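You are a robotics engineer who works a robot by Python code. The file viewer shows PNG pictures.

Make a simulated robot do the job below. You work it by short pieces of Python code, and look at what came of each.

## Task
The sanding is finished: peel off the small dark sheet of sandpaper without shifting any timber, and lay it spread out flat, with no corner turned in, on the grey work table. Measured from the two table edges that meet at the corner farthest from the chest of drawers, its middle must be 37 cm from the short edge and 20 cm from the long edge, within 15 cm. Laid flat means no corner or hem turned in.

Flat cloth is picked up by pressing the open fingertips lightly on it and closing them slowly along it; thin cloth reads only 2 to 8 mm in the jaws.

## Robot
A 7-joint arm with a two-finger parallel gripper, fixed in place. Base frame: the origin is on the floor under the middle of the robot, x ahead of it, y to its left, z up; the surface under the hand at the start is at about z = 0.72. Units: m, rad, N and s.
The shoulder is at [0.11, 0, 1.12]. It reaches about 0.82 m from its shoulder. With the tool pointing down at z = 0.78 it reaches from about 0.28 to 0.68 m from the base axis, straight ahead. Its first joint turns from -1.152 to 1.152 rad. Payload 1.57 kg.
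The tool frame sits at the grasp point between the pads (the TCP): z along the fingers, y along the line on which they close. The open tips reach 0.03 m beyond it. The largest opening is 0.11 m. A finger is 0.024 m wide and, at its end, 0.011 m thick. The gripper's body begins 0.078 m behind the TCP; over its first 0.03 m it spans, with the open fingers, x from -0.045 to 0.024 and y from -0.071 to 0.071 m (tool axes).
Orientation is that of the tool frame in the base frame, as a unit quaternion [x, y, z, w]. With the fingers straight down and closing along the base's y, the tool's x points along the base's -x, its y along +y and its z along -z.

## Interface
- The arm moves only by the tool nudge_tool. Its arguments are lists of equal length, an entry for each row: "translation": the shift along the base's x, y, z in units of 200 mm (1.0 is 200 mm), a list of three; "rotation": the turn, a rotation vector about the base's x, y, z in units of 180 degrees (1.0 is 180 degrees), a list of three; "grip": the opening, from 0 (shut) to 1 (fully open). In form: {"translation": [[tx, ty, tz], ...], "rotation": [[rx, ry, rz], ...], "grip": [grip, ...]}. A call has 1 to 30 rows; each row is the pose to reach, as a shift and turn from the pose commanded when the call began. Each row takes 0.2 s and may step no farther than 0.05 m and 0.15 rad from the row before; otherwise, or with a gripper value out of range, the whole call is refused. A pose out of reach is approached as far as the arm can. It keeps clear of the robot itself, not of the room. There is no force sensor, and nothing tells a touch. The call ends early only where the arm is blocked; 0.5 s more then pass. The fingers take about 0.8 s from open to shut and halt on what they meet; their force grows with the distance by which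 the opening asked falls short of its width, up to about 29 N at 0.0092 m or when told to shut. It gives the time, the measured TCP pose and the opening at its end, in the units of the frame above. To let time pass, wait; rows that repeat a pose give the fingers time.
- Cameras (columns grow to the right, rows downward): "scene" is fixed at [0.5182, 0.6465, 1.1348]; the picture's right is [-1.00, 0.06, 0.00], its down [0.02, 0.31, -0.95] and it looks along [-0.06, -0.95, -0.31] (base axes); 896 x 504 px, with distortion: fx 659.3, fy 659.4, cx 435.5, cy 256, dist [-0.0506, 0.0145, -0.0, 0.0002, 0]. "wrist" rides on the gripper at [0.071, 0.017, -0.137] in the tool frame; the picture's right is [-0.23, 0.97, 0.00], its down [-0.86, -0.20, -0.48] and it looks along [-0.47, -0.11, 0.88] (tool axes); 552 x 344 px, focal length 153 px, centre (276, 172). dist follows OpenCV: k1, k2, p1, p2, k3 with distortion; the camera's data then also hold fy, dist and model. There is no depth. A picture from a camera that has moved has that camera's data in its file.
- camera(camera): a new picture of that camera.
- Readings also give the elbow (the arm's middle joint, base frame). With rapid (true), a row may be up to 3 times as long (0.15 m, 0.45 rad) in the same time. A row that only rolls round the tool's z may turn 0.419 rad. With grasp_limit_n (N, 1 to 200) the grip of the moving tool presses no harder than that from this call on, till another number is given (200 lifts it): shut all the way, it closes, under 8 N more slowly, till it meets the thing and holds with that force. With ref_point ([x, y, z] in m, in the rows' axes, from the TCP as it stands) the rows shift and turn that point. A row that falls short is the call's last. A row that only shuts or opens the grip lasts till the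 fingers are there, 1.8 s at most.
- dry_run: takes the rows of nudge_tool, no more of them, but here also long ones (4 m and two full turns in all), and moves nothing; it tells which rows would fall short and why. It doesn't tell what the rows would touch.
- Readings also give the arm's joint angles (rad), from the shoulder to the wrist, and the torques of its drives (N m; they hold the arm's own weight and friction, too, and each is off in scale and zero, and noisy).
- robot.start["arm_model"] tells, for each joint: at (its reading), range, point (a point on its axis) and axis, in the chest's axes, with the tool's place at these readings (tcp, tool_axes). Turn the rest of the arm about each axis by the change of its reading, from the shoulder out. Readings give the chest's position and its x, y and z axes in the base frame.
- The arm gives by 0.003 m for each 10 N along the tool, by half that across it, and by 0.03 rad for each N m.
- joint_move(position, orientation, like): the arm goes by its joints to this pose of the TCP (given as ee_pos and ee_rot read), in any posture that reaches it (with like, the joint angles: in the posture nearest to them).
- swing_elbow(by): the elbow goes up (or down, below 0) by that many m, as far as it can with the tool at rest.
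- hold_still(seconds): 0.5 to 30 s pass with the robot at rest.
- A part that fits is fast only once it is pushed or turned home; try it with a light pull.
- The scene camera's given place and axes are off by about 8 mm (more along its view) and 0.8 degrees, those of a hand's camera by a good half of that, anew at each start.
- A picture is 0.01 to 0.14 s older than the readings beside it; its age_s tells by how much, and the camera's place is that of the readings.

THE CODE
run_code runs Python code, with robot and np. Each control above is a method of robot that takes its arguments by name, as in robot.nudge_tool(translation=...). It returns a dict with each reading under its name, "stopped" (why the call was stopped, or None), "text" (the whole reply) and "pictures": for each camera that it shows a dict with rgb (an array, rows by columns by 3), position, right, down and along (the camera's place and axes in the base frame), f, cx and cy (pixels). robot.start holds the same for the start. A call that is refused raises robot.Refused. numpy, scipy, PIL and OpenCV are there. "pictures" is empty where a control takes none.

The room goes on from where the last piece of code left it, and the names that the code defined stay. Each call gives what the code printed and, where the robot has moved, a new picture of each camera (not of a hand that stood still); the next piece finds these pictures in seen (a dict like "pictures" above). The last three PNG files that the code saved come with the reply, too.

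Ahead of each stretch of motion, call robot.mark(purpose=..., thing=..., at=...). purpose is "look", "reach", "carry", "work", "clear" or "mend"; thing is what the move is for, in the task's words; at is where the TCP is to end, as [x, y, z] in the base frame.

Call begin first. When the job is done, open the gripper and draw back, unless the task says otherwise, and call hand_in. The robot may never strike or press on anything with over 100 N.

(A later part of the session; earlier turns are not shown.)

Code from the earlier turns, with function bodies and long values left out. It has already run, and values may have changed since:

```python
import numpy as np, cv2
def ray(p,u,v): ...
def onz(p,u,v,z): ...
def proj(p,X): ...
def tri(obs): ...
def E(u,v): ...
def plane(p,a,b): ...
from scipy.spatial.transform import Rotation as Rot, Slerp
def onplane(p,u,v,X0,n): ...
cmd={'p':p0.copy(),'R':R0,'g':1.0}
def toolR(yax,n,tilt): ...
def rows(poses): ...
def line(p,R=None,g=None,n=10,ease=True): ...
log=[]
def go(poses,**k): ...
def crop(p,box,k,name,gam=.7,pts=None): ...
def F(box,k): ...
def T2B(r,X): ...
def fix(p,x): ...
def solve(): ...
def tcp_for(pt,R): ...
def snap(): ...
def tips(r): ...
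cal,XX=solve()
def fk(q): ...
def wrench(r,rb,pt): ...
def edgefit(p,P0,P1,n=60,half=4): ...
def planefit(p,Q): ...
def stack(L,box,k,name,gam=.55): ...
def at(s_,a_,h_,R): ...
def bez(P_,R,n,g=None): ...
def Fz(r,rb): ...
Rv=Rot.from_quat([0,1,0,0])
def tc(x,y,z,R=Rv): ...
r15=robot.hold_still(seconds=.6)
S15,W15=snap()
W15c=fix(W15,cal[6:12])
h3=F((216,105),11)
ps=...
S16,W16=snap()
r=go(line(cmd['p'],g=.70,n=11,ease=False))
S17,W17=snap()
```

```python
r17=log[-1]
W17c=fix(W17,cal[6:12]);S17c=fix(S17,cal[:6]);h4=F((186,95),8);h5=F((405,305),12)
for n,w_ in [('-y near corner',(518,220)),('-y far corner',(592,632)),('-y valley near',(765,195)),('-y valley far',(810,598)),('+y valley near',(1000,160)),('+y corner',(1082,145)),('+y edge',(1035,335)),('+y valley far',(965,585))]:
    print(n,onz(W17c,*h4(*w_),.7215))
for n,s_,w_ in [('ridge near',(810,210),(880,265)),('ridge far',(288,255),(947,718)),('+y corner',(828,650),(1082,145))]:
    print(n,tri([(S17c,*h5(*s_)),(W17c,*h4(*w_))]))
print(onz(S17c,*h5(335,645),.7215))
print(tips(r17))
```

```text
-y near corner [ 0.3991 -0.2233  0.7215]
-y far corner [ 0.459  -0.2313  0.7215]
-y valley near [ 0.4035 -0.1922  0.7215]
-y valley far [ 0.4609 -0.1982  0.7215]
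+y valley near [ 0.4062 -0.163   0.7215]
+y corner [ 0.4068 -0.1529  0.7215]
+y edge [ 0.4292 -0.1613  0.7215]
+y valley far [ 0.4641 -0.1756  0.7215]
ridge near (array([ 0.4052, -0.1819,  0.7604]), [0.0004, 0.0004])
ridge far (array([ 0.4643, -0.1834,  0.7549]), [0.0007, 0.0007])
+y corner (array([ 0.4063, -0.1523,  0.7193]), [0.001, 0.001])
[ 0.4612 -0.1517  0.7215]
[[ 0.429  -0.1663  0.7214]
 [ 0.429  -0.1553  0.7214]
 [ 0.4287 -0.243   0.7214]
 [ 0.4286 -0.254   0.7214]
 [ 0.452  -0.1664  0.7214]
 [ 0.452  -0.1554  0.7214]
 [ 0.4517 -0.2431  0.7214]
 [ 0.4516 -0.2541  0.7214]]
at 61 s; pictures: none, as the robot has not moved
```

```python
Rb=Rot.from_rotvec([.008,0,0])*Rv
robot.mark(purpose='mend',thing='small dark sheet of sandpaper',at=[.437,-.185,.75])
ps=[(tc(.44,-.204,.726),Rv,.70),(tc(.44,-.203,.729),Rv,.60),(tc(.439,-.198,.729,Rb),Rb,.46),(tc(.438,-.191,.729,Rb),Rb,.335),(tc(.437,-.186,.729,Rb),Rb,.335),(tc(.437,-.1845,.728,Rb),Rb,.335),(tc(.437,-.1845,.726,Rb),Rb,.335),(tc(.437,-.1845,.723,Rb),Rb,.335),(tc(.437,-.1845,.720,Rb),Rb,.335),(tc(.437,-.1845,.7175,Rb),Rb,.335)]
r=go(ps);print(Fz(r,r15),tips(r)[:4])
S18,W18=snap()
robot.mark(purpose='work',thing='small dark sheet of sandpaper',at=[.437,-.185,.75])
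r=go(line(cmd['p'],g=.47,n=3,ease=False));print(Fz(r,r15),tips(r)[:4,2])
S19,W19=snap()
stack([W18,W19],(196,100,356,195),8,'w.png',gam=.5)
stack([S18,S19],(405,310,500,370),10,'s.png',gam=.5)
```

```text
stop None pos [0.4379, -0.1853, 0.751] err [ 0.0009 -0.0006  0.0035] rerr [-0.006  0.002  0.002] gap 0.0375 
  tq [-0.15, -6.53, -0.35, -1.19, -0.07, -0.25, 0.08] q [0.389, 1.169, -0.002, 1.854, 0.014, 0.12, -0.405]
[-0.5203  0.9155 11.6864] [[ 0.4263 -0.1665  0.7211]
 [ 0.4263 -0.1555  0.7211]
 [ 0.4264 -0.204   0.721 ]
 [ 0.4264 -0.215   0.721 ]]
stop None pos [0.4384, -0.1849, 0.751] err [ 0.0014 -0.0002  0.0035] rerr [-0.006 -0.002  0.002] gap 0.0509 
  tq [0.47, -5.94, -0.77, -0.32, 0.0, 0.1, 0.05] q [0.393, 1.168, 0.002, 1.857, 0.014, 0.117, -0.407]
[ 1.1578  1.3015 11.9835] [0.721  0.721  0.7209 0.7209]
at 64 s; pictures: scene, wrist, w.png, s.png
```

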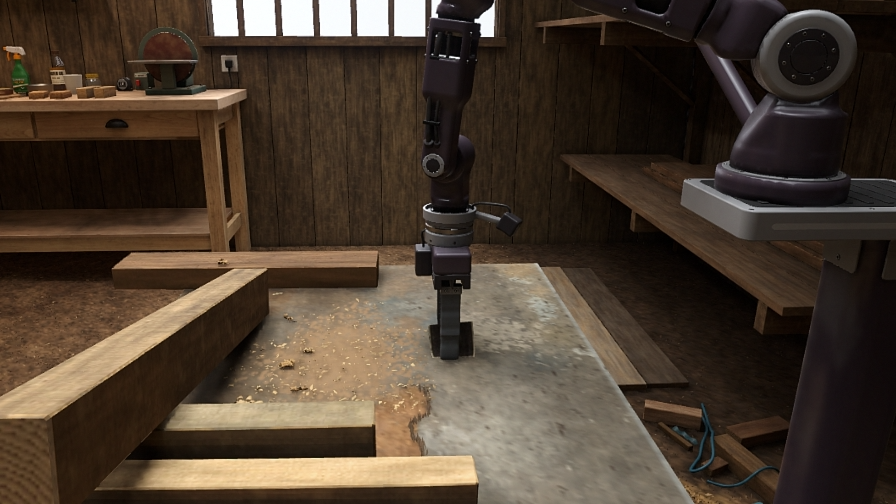

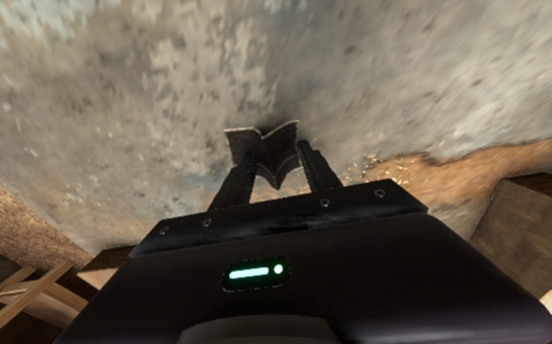

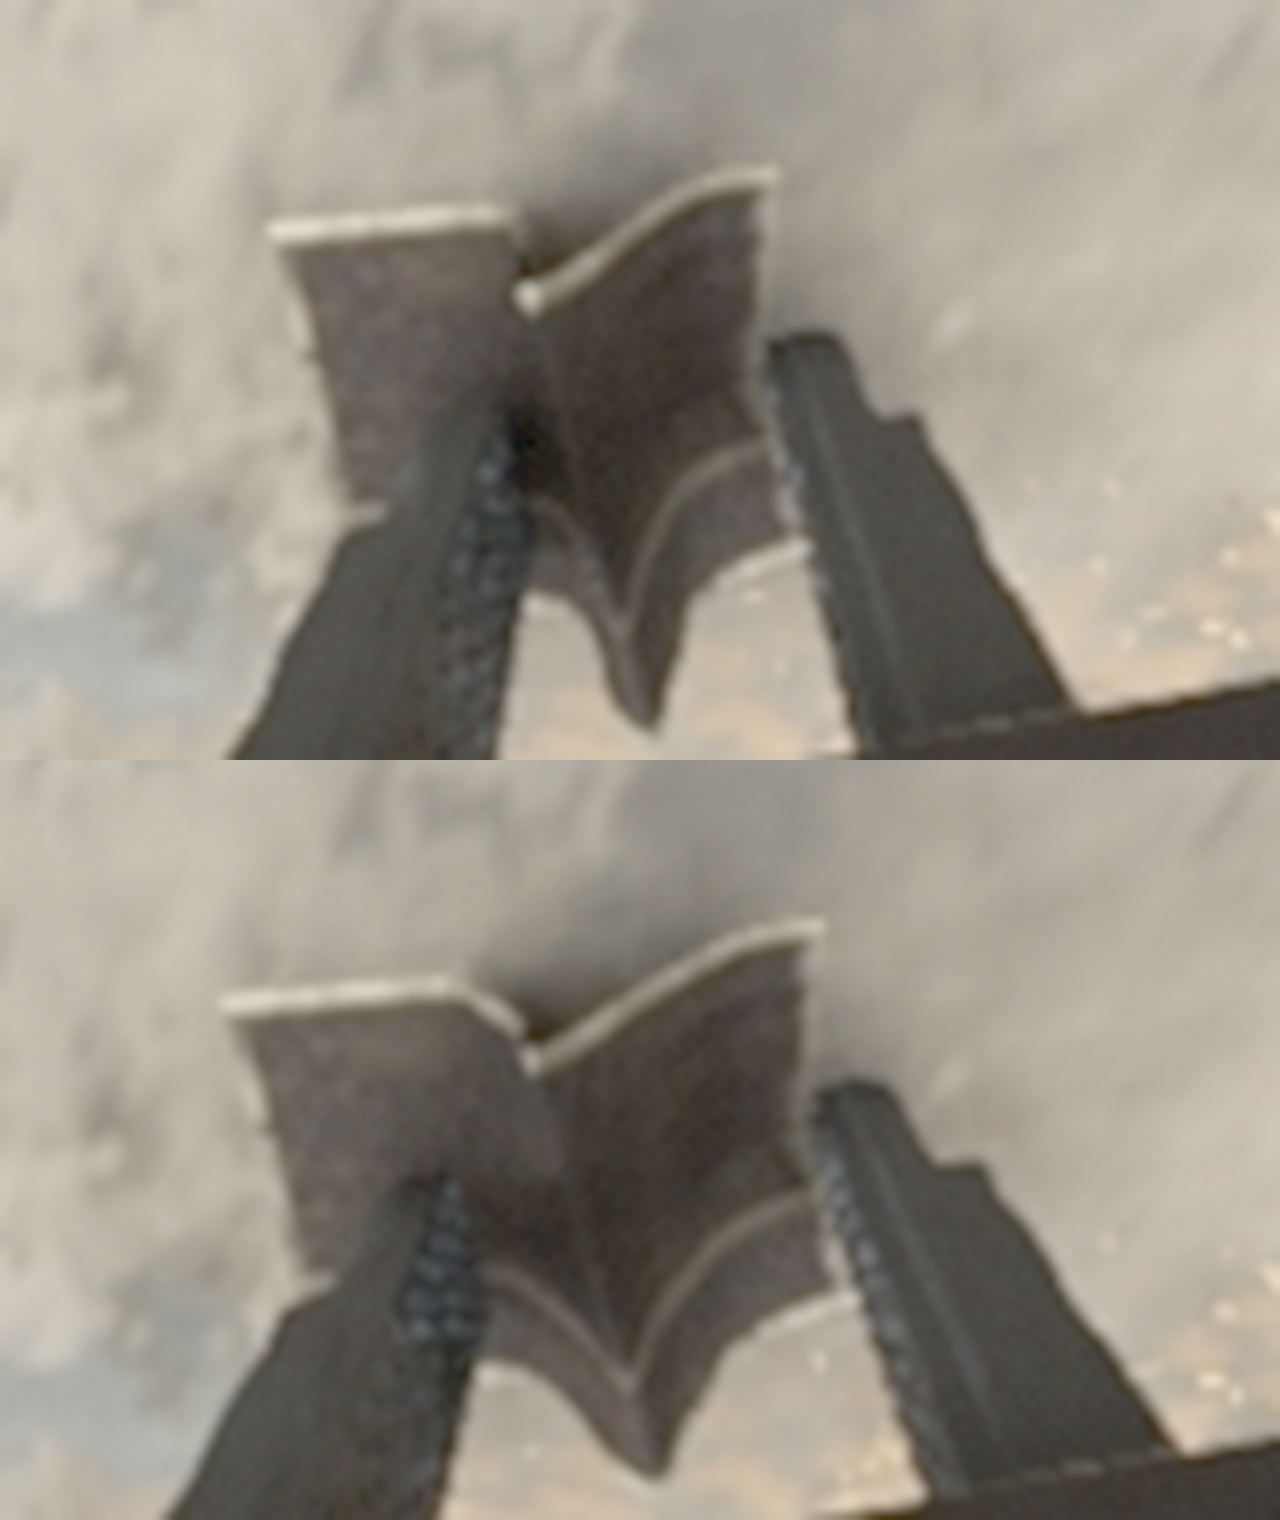

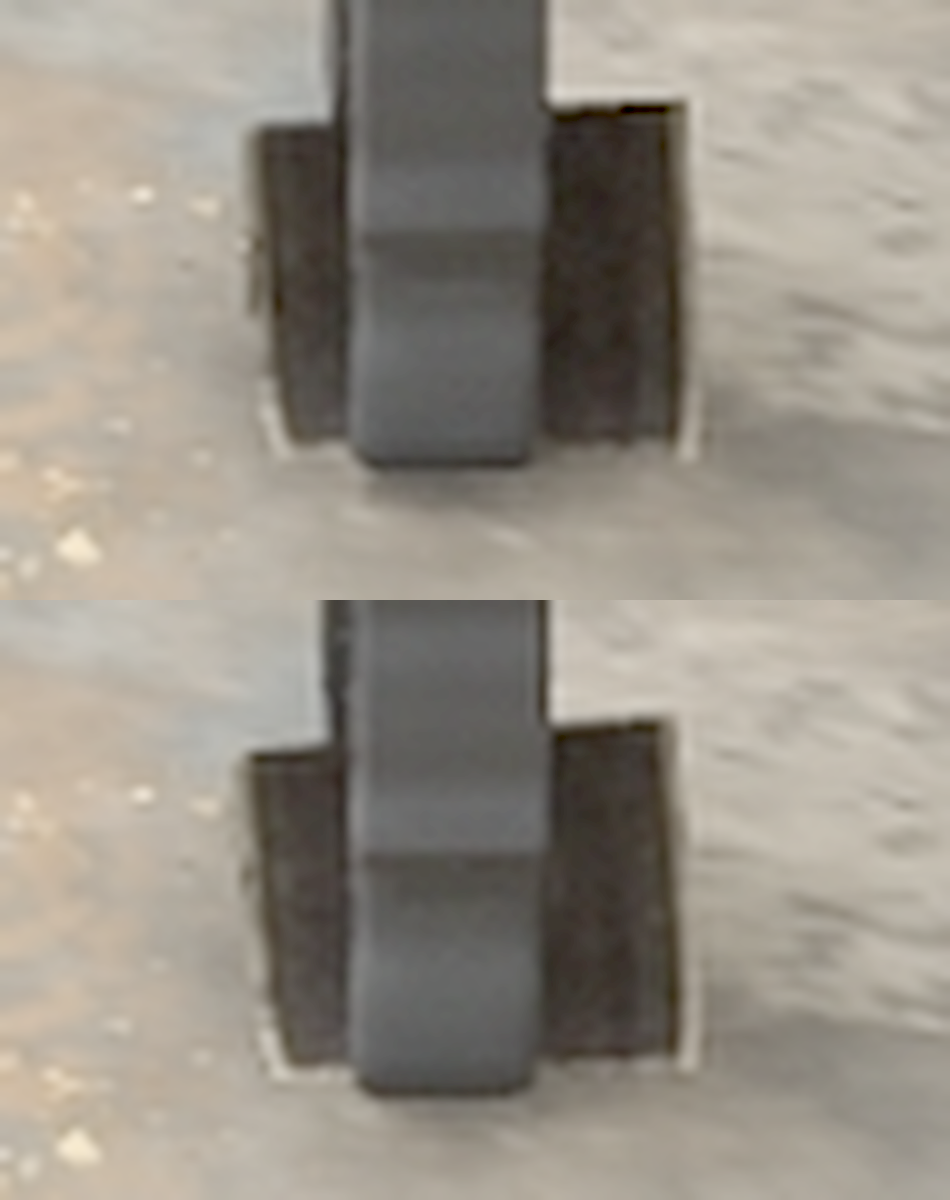

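```python
r=go(line(cmd['p'],g=.89,n=9,ease=False));print(Fz(r,r15),tips(r)[:4,2])
S20,W20=snap()
crop(W20,(186,95,366,205),8,'w.png',gam=.5)
crop(S20,(405,305,500,380),12,'s.png',gam=.5)
```

```text
stop None pos [0.4381, -0.1852, 0.7505] err [ 0.0011 -0.0005  0.003 ] rerr [-0.016 -0.004 -0.004] gap 0.097 
  tq [0.41, -5.73, -0.3, 0.05, 0.07, 0.28, 0.06] q [0.379, 1.169, -0.01, 1.862, 0.021, 0.101, -0.4]
[ 1.5121  0.4784 11.9459] [0.7201 0.72   0.7208 0.7209]
at 68 s; pictures: scene, wrist, w.png, s.png
```

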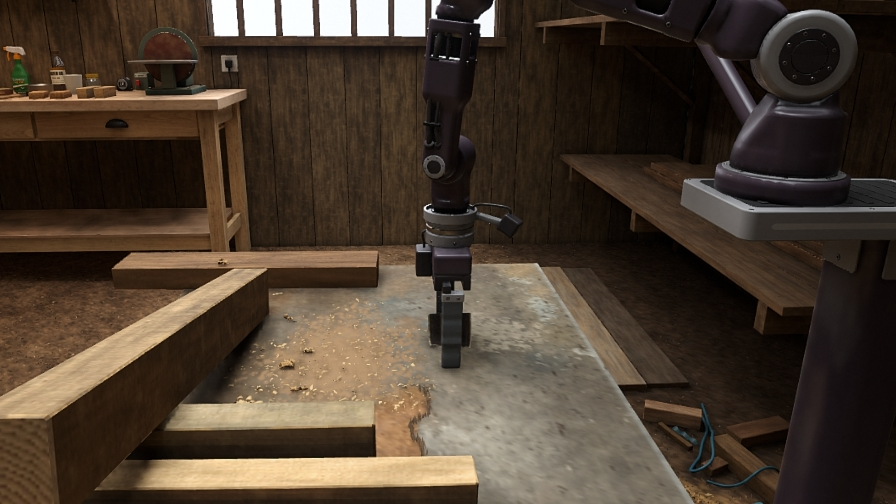

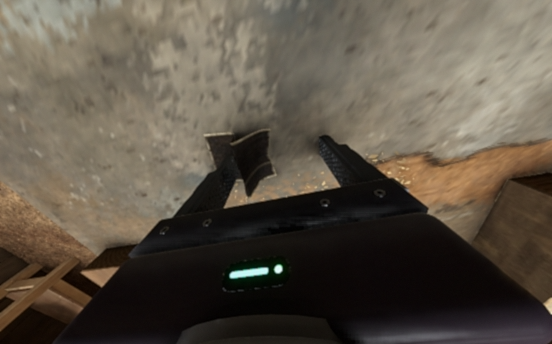

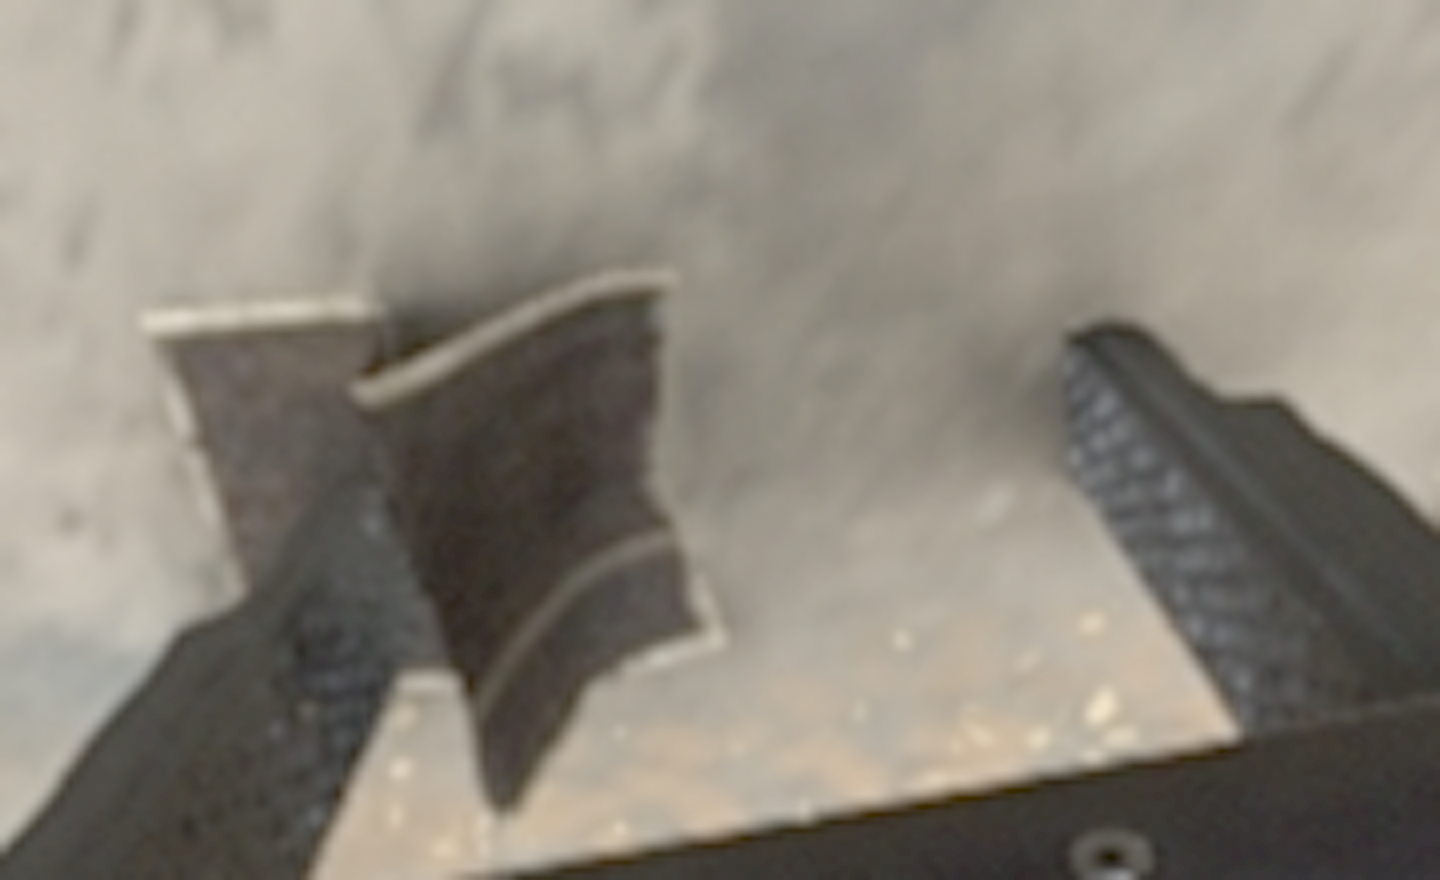

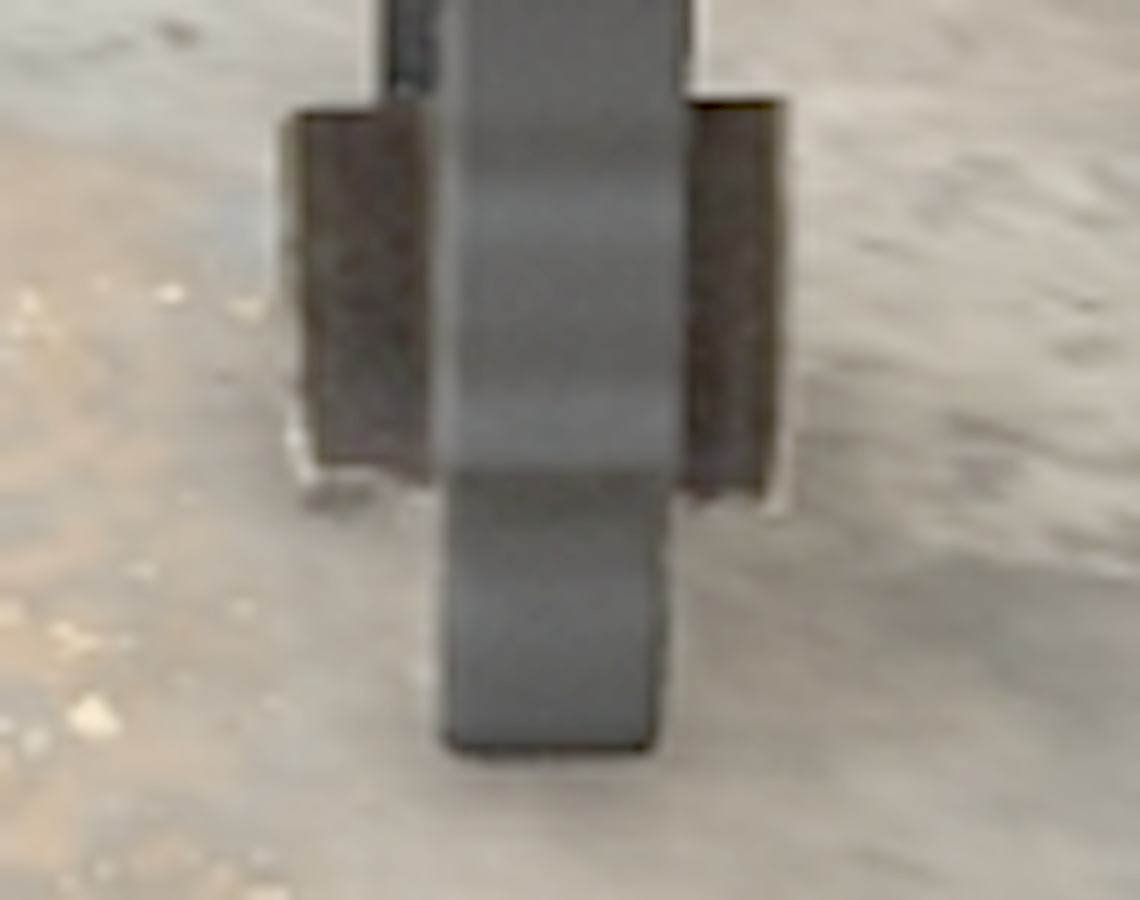

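```python
r20=log[-1]
W20c=fix(W20,cal[6:12]);S20c=fix(S20,cal[:6])
for n,s_,w_ in [('ridge near',(788,98),(358,392)),('ridge far',(285,112),(503,812)),('+y near corner',(778,515),(680,275)),('+y far corner',(303,482),(725,638)),('+y line end',(425,490),(675,535))]:
    print(n,tri([(S20c,*h5(*s_)),(W20c,*h4(*w_))]))
for n,w_ in [('-y near corner',(140,322)),('-y valley near',(375,308)),('-y edge mid',(240,585))]:
    print(n,onz(W20c,*h4(*w_),.7212))
# near and far edge profiles, taking each edge to lie in its own upright plane
for nm,xx,L in [('near',.4085,[(358,392),(440,355),(520,312),(580,285),(630,277),(680,275)]),('far',.466,[(503,812),(545,750),(590,685),(650,658),(725,638)])]:
    print(nm,[onplane(W20c,*h4(*w_),np.array([xx,0,0]),np.array([1.,0,0]))[1:] for w_ in L])
print(tips(r20))
```

```text
ridge near (array([ 0.4038, -0.2166,  0.7598]), [0.0004, 0.0004])
ridge far (array([ 0.4628, -0.221 ,  0.7568]), [0.0005, 0.0005])
+y near corner (array([ 0.4081, -0.185 ,  0.7204]), [0.0008, 0.0008])
+y far corner (array([ 0.4626, -0.1919,  0.7225]), [0.0001, 0.0001])
+y line end (array([ 0.447 , -0.196 ,  0.7186]), [0.0011, 0.0011])
-y near corner [ 0.3981 -0.2572  0.7212]
-y valley near [ 0.4036 -0.2257  0.7212]
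-y edge mid [ 0.4381 -0.2608  0.7212]
near [array([-0.2235,  0.7429]), array([-0.2152,  0.7343]), array([-0.207 ,  0.7213]), array([-0.1996,  0.7137]), array([-0.1922,  0.7162]), array([-0.185,  0.722])]
far [array([-0.223 ,  0.7515]), array([-0.2191,  0.7383]), array([-0.2142,  0.7224]), array([-0.2049,  0.7177]), array([-0.1928,  0.7161])]
[[ 0.4269 -0.1369  0.7201]
 [ 0.427  -0.1259  0.72  ]
 [ 0.4265 -0.2339  0.7208]
 [ 0.4265 -0.2449  0.7209]
 [ 0.4499 -0.137   0.7202]
 [ 0.45   -0.126   0.7201]
 [ 0.4495 -0.234   0.7209]
 [ 0.4495 -0.245   0.721 ]]
at 68 s; pictures: none, as the robot has not moved
```

```python
def pivpose(y,z,gap,roll,x=.4375):
    R_=Rot.from_rotvec([roll,0,0])*Rv
    return (np.array([x,y,z])-R_.apply([0,-(gap/2+.011),.03]),R_,gap/.11)
robot.mark(purpose='mend',thing='small dark sheet of sandpaper',at=[.4375,-.22,.75])
ps=[pivpose(-.2445,.718,.098,.03),pivpose(-.2445,.7185,.098,.075)]
gaps=[.096,.090,.083,.075,.067,.059,.051,.044,.038,.033,.030,.028,.028]
prev=.098
for gp in gaps:
    ge=(gp+prev)/2;prev=gp   # the fingers lag the arm a little
    p_,R_,_=pivpose(-.2445,.7186,ge,float(np.arcsin(.0125/(ge+.011))*min(1,1)))
    ps.append((p_,R_,gp/.11))
print([round(float((R_*Rv.inv()).as_rotvec()[0]),3) for _,R_,_ in ps]);print(robot.dry_run(**rows(ps))['text'])
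r=go(ps);print(Fz(r,r15),tips(r)[:4])
S21,W21=snap()
crop(W21,(206,100,346,205),10,'w.png',gam=.5)
crop(S21,(405,295,500,370),12,'s.png',gam=.5)
```

```text
[0.03, 0.075, 0.116, 0.12, 0.129, 0.139, 0.153, 0.17, 0.191, 0.215, 0.243, 0.272, 0.299, 0.318, 0.326]
every row is in reach
stop None pos [0.4386, -0.231, 0.7579] err [ 0.0011 -0.0006  0.0029] rerr [-0.0009  0.0053  0.0049] gap 0.0269 
  tq [1.2, -8.29, 0.29, -2.27, -0.51, -0.26, 0.01] q [0.84, 1.26, 0.321, 1.503, -0.106, 0.618, -0.613]
[-0.3909  1.1     4.8062] [[ 0.4269 -0.2087  0.7338]
 [ 0.4268 -0.1983  0.7374]
 [ 0.4269 -0.2342  0.7252]
 [ 0.427  -0.2446  0.7217]]
at 71 s; pictures: scene, wrist, w.png, s.png
```

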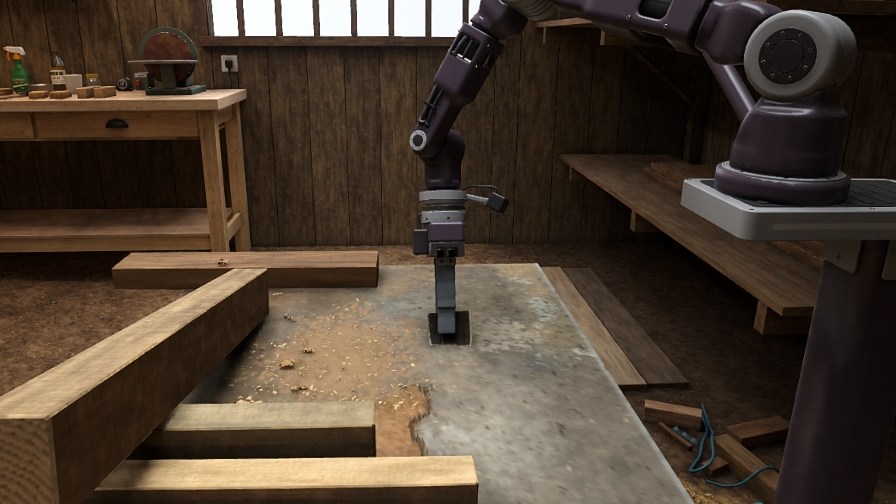

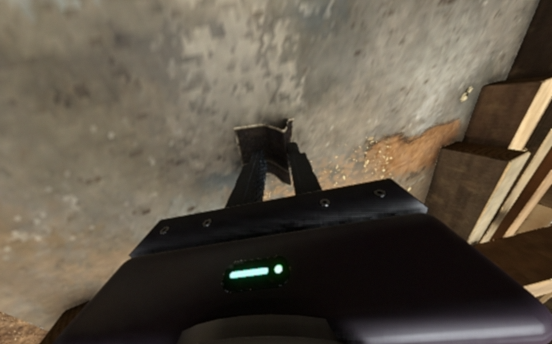

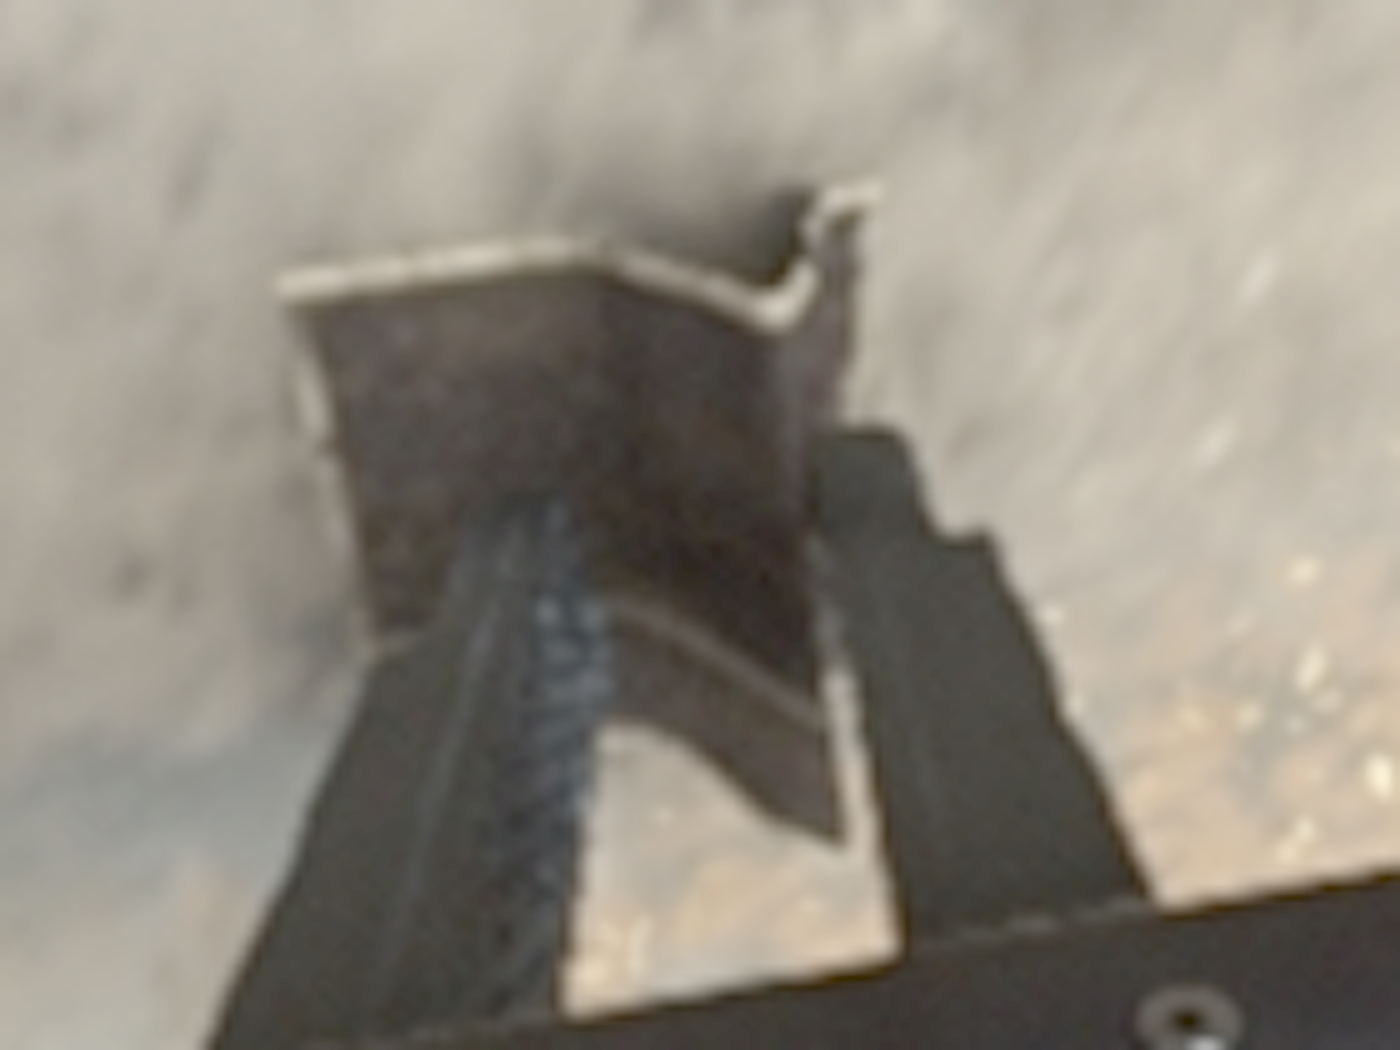

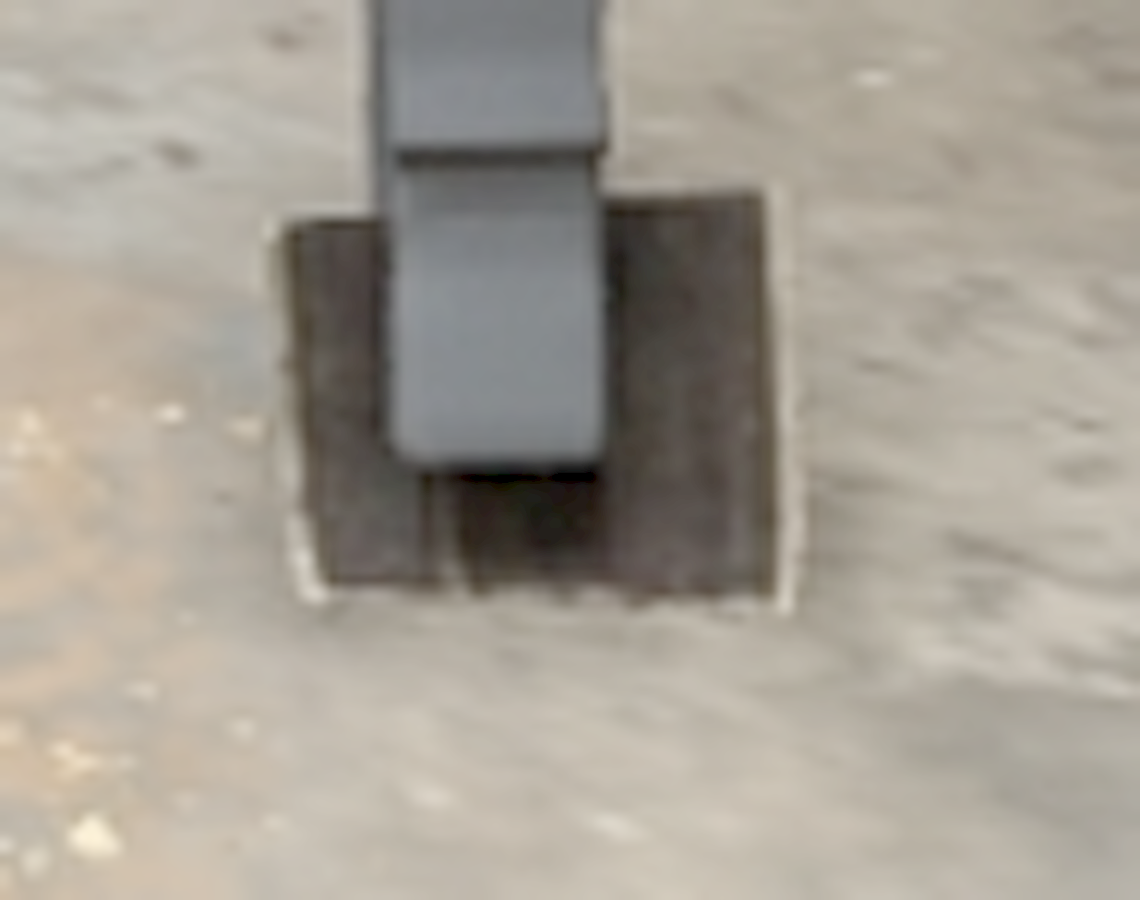

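```python
ps=[pivpose(-.2445,z_,.027,ro) for ro,z_ in [(.29,.7186),(.23,.7186),(.17,.7186),(.11,.7186),(.06,.7184),(.025,.7178),(.004,.7168),(.003,.7158)]]
ps=[(p_,R_,cmd['g']) for p_,R_,_ in ps]
r=go(ps);print(Fz(r,r15),tips(r)[:4])
S22,W22=snap()
crop(W22,(206,100,346,205),10,'w.png',gam=.5)
crop(S22,(405,295,500,370),12,'s.png',gam=.5)
```

```text
stop None pos [0.4387, -0.2202, 0.751] err [ 0.0012 -0.0001  0.0051] rerr [-0.001  0.004  0.004] gap 0.0276 
  tq [1.05, -5.25, -0.08, -0.5, -0.1, -0.09, 0.01] q [0.485, 1.182, 0.014, 1.775, -0.054, 0.19, -0.429]
[ 0.5031  1.4699 14.1585] [[ 0.427  -0.2064  0.7211]
 [ 0.427  -0.1954  0.7211]
 [ 0.4271 -0.234   0.721 ]
 [ 0.4272 -0.245   0.721 ]]
at 73 s; pictures: scene, wrist, w.png, s.png
```

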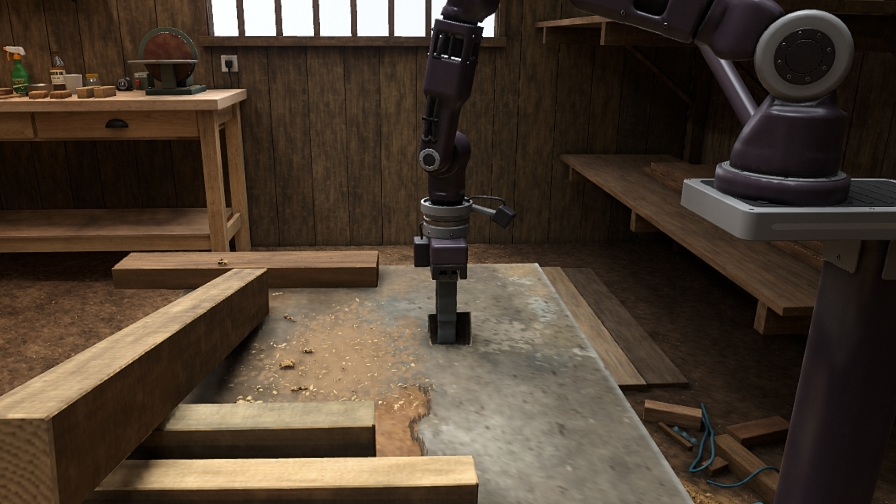

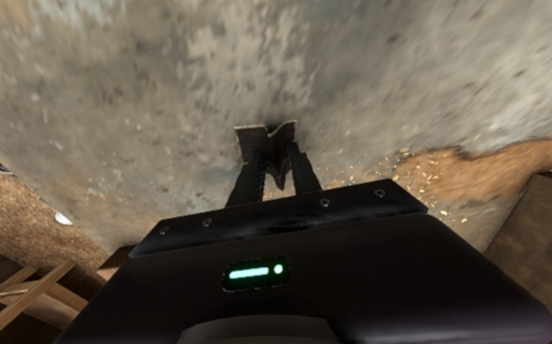

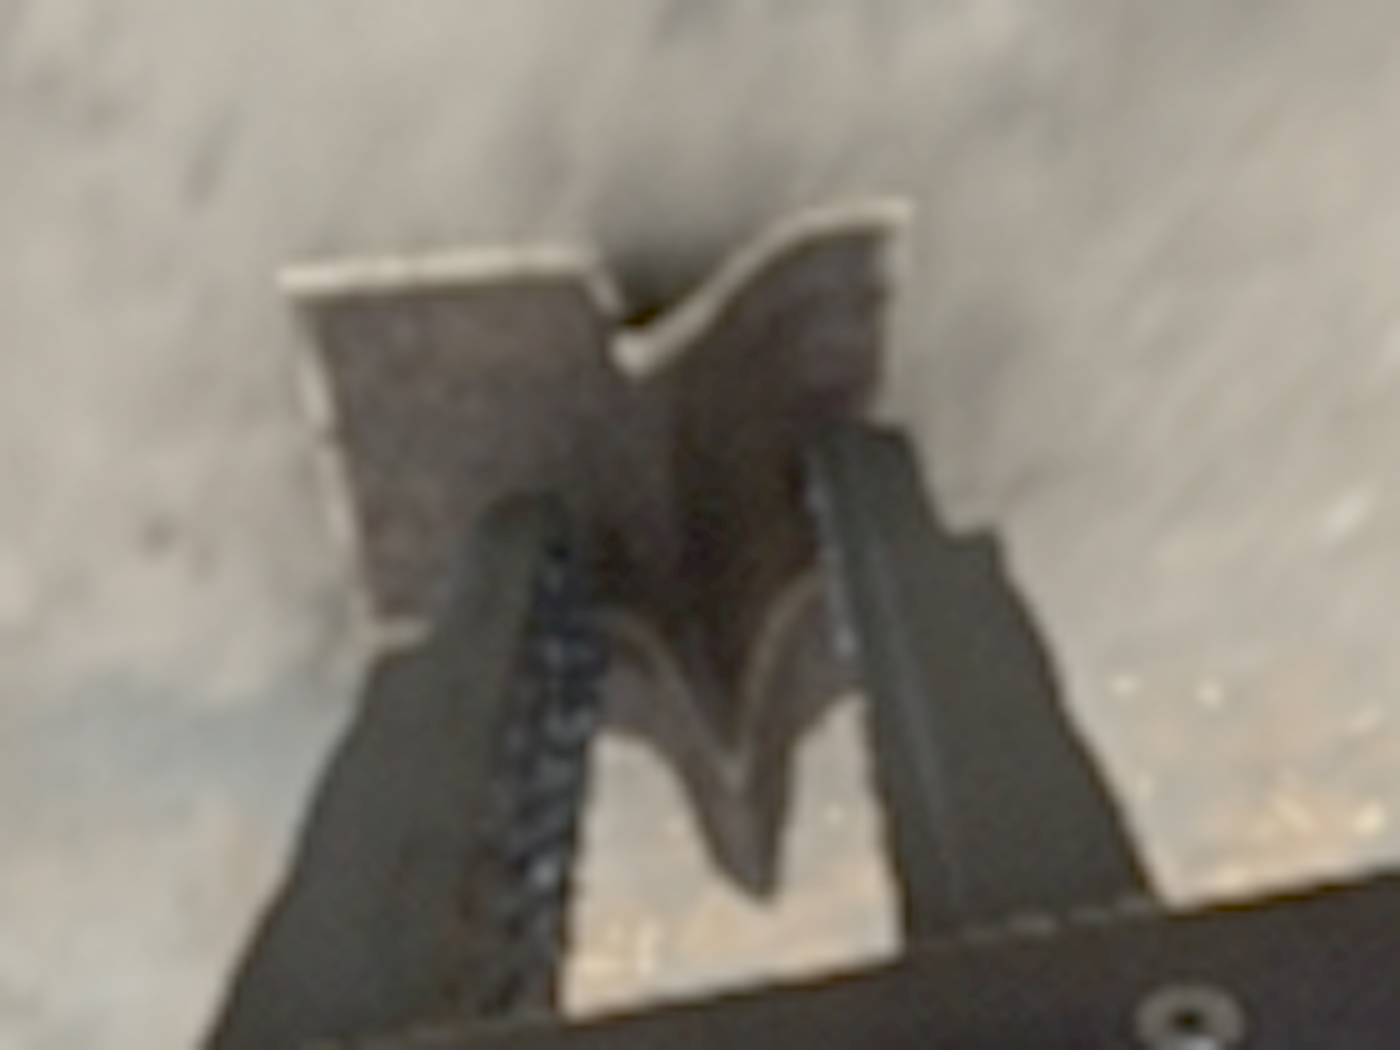

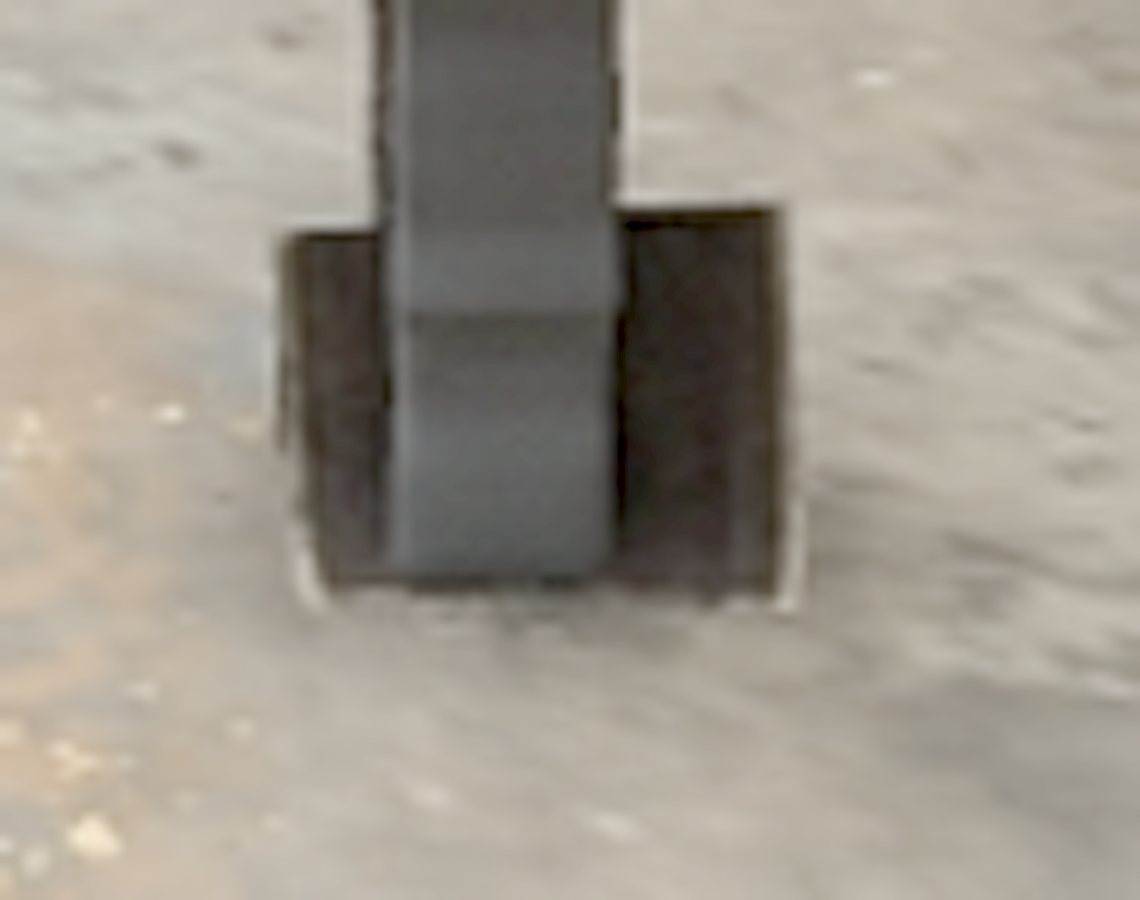

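```python
robot.mark(purpose='work',thing='small dark sheet of sandpaper',at=[.4375,-.22,.75])
r=go(line(cmd['p']-[0,0,.001],g=.59,n=9,ease=False));print(Fz(r,r15),tips(r)[:4,2])
S23,W23=snap()
crop(W23,(186,95,366,205),8,'w.png',gam=.5)
crop(S23,(405,295,500,370),12,'s.png',gam=.5)
```

```text
stop None pos [0.439, -0.2216, 0.7515] err [ 0.0015 -0.0015  0.0066] rerr [-0.003 -0.002  0.004] gap 0.0639 
  tq [0.07, -3.34, 0.81, 0.02, 0.09, 0.26, 0.03] q [0.485, 1.182, 0.012, 1.78, -0.054, 0.178, -0.431]
[ 0.7033 -0.7544 17.415 ] [0.7215 0.7215 0.7215 0.7215]
at 76 s; pictures: scene, wrist, w.png, s.png
```

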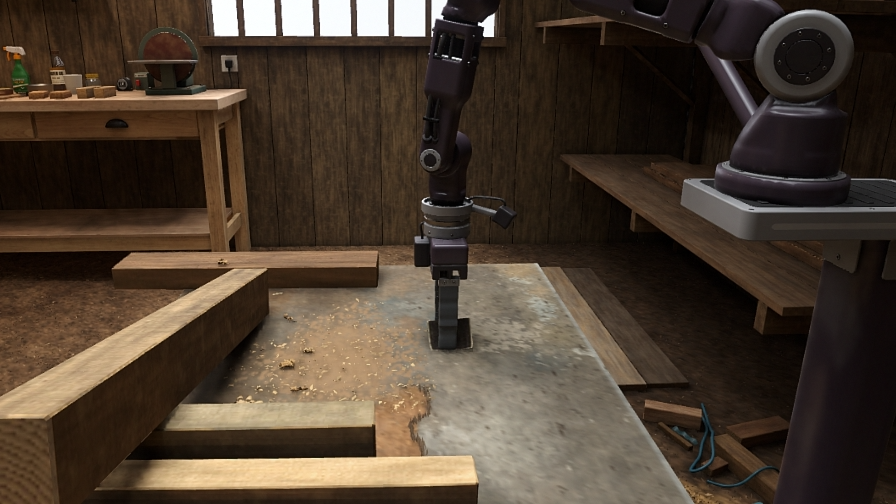

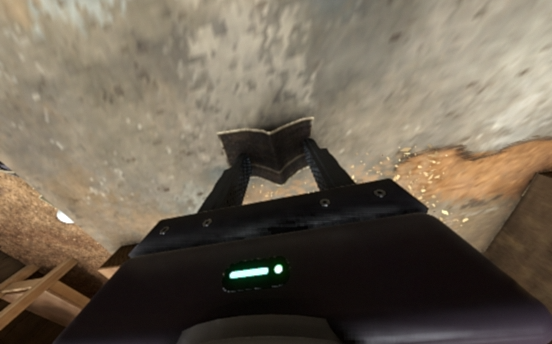

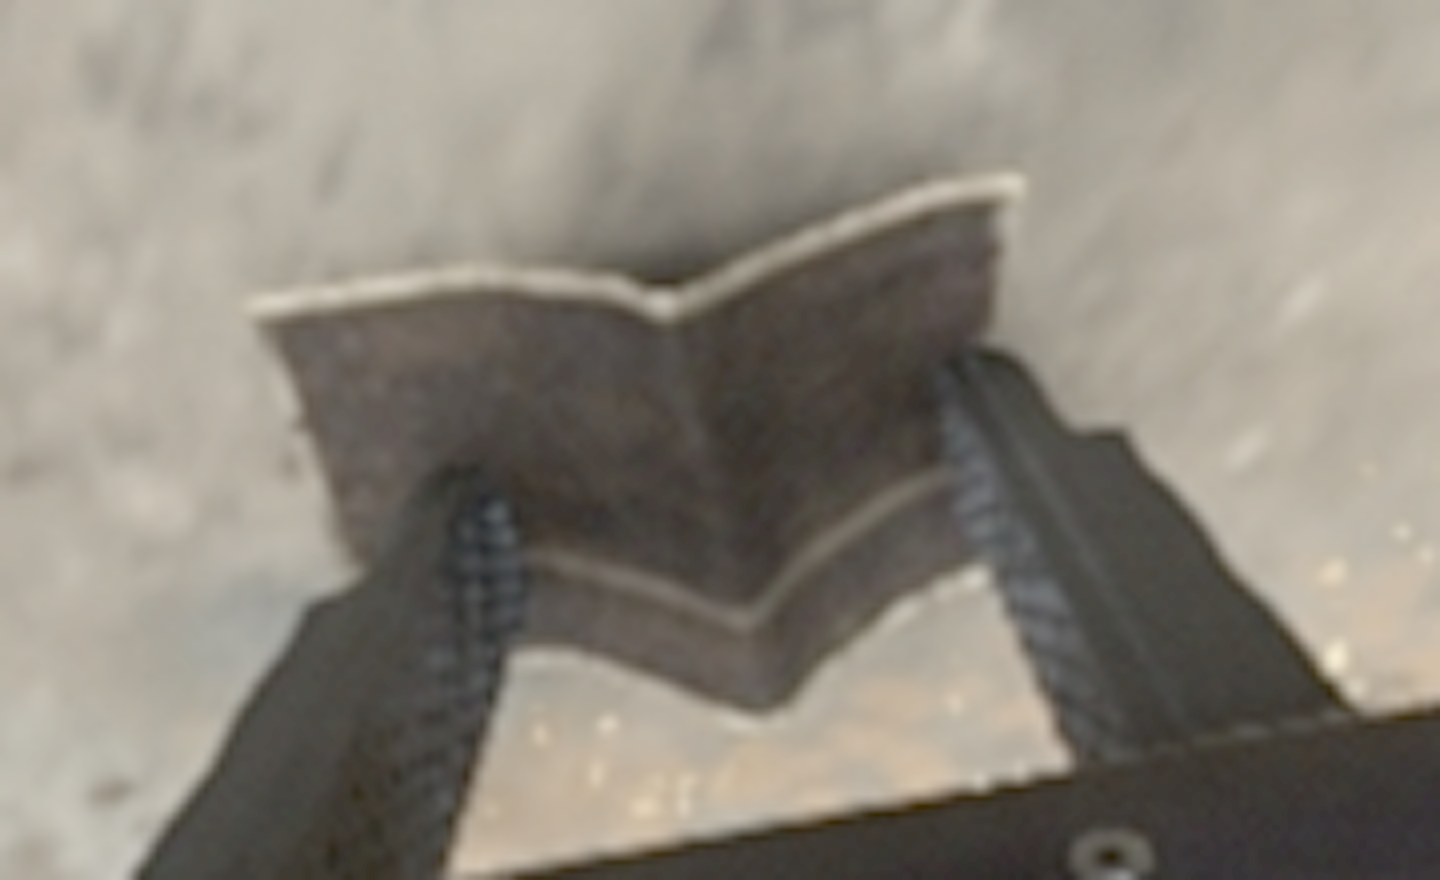

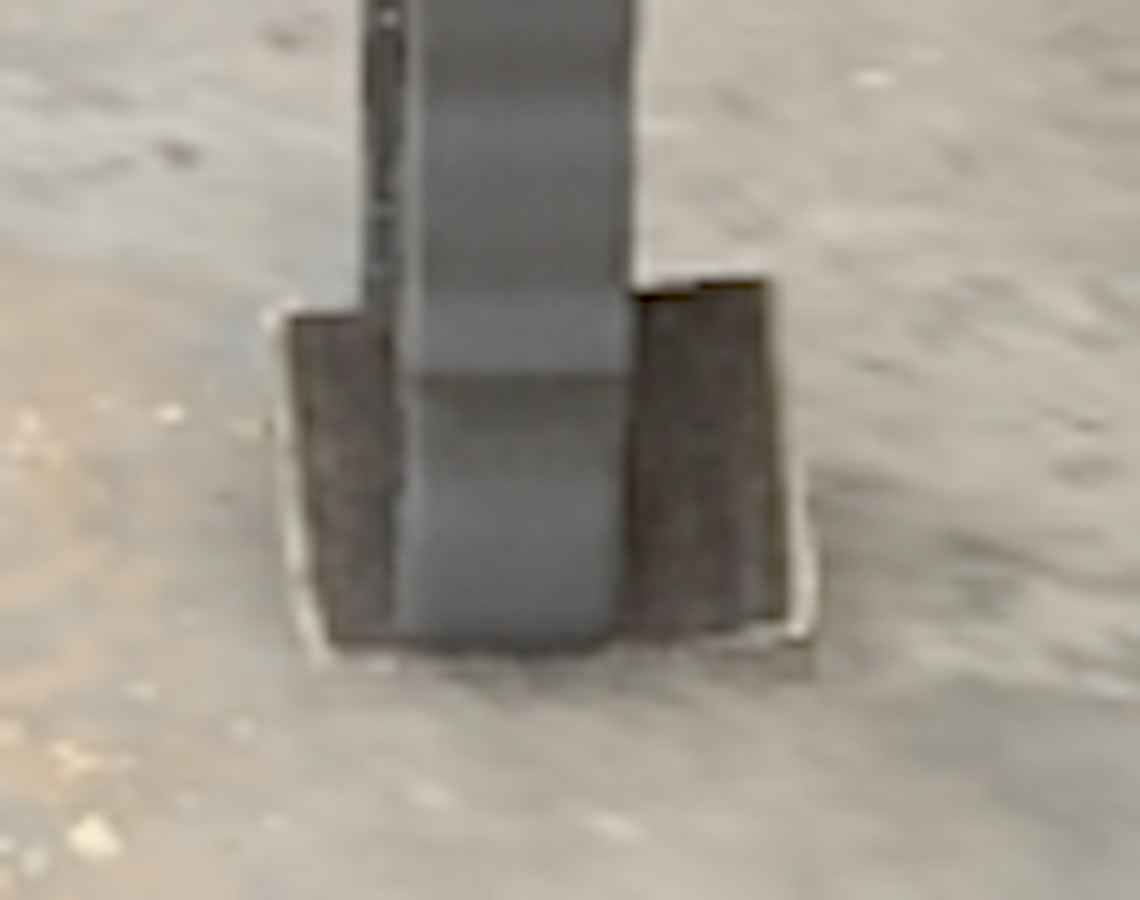

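```python
r=go(line(cmd['p']-[0,0,.0006],g=.765,n=7,ease=False));print(Fz(r,r15),tips(r)[:4,2])
S24,W24=snap()
crop(W24,(186,95,366,205),8,'w.png',gam=.5)
crop(S24,(405,295,500,370),12,'s.png',gam=.5)
```

```text
stop None pos [0.4385, -0.2217, 0.7514] err [ 0.001  -0.0016  0.0071] rerr [-0.003 -0.002  0.002] gap 0.0818 
  tq [-0.2, -2.57, 0.6, 0.44, 0.17, 0.09, 0.03] q [0.485, 1.182, 0.01, 1.782, -0.052, 0.176, -0.431]
[ 0.5087 -0.5886 19.9926] [0.7214 0.7214 0.7214 0.7214]
at 78 s; pictures: scene, wrist, w.png, s.png
```

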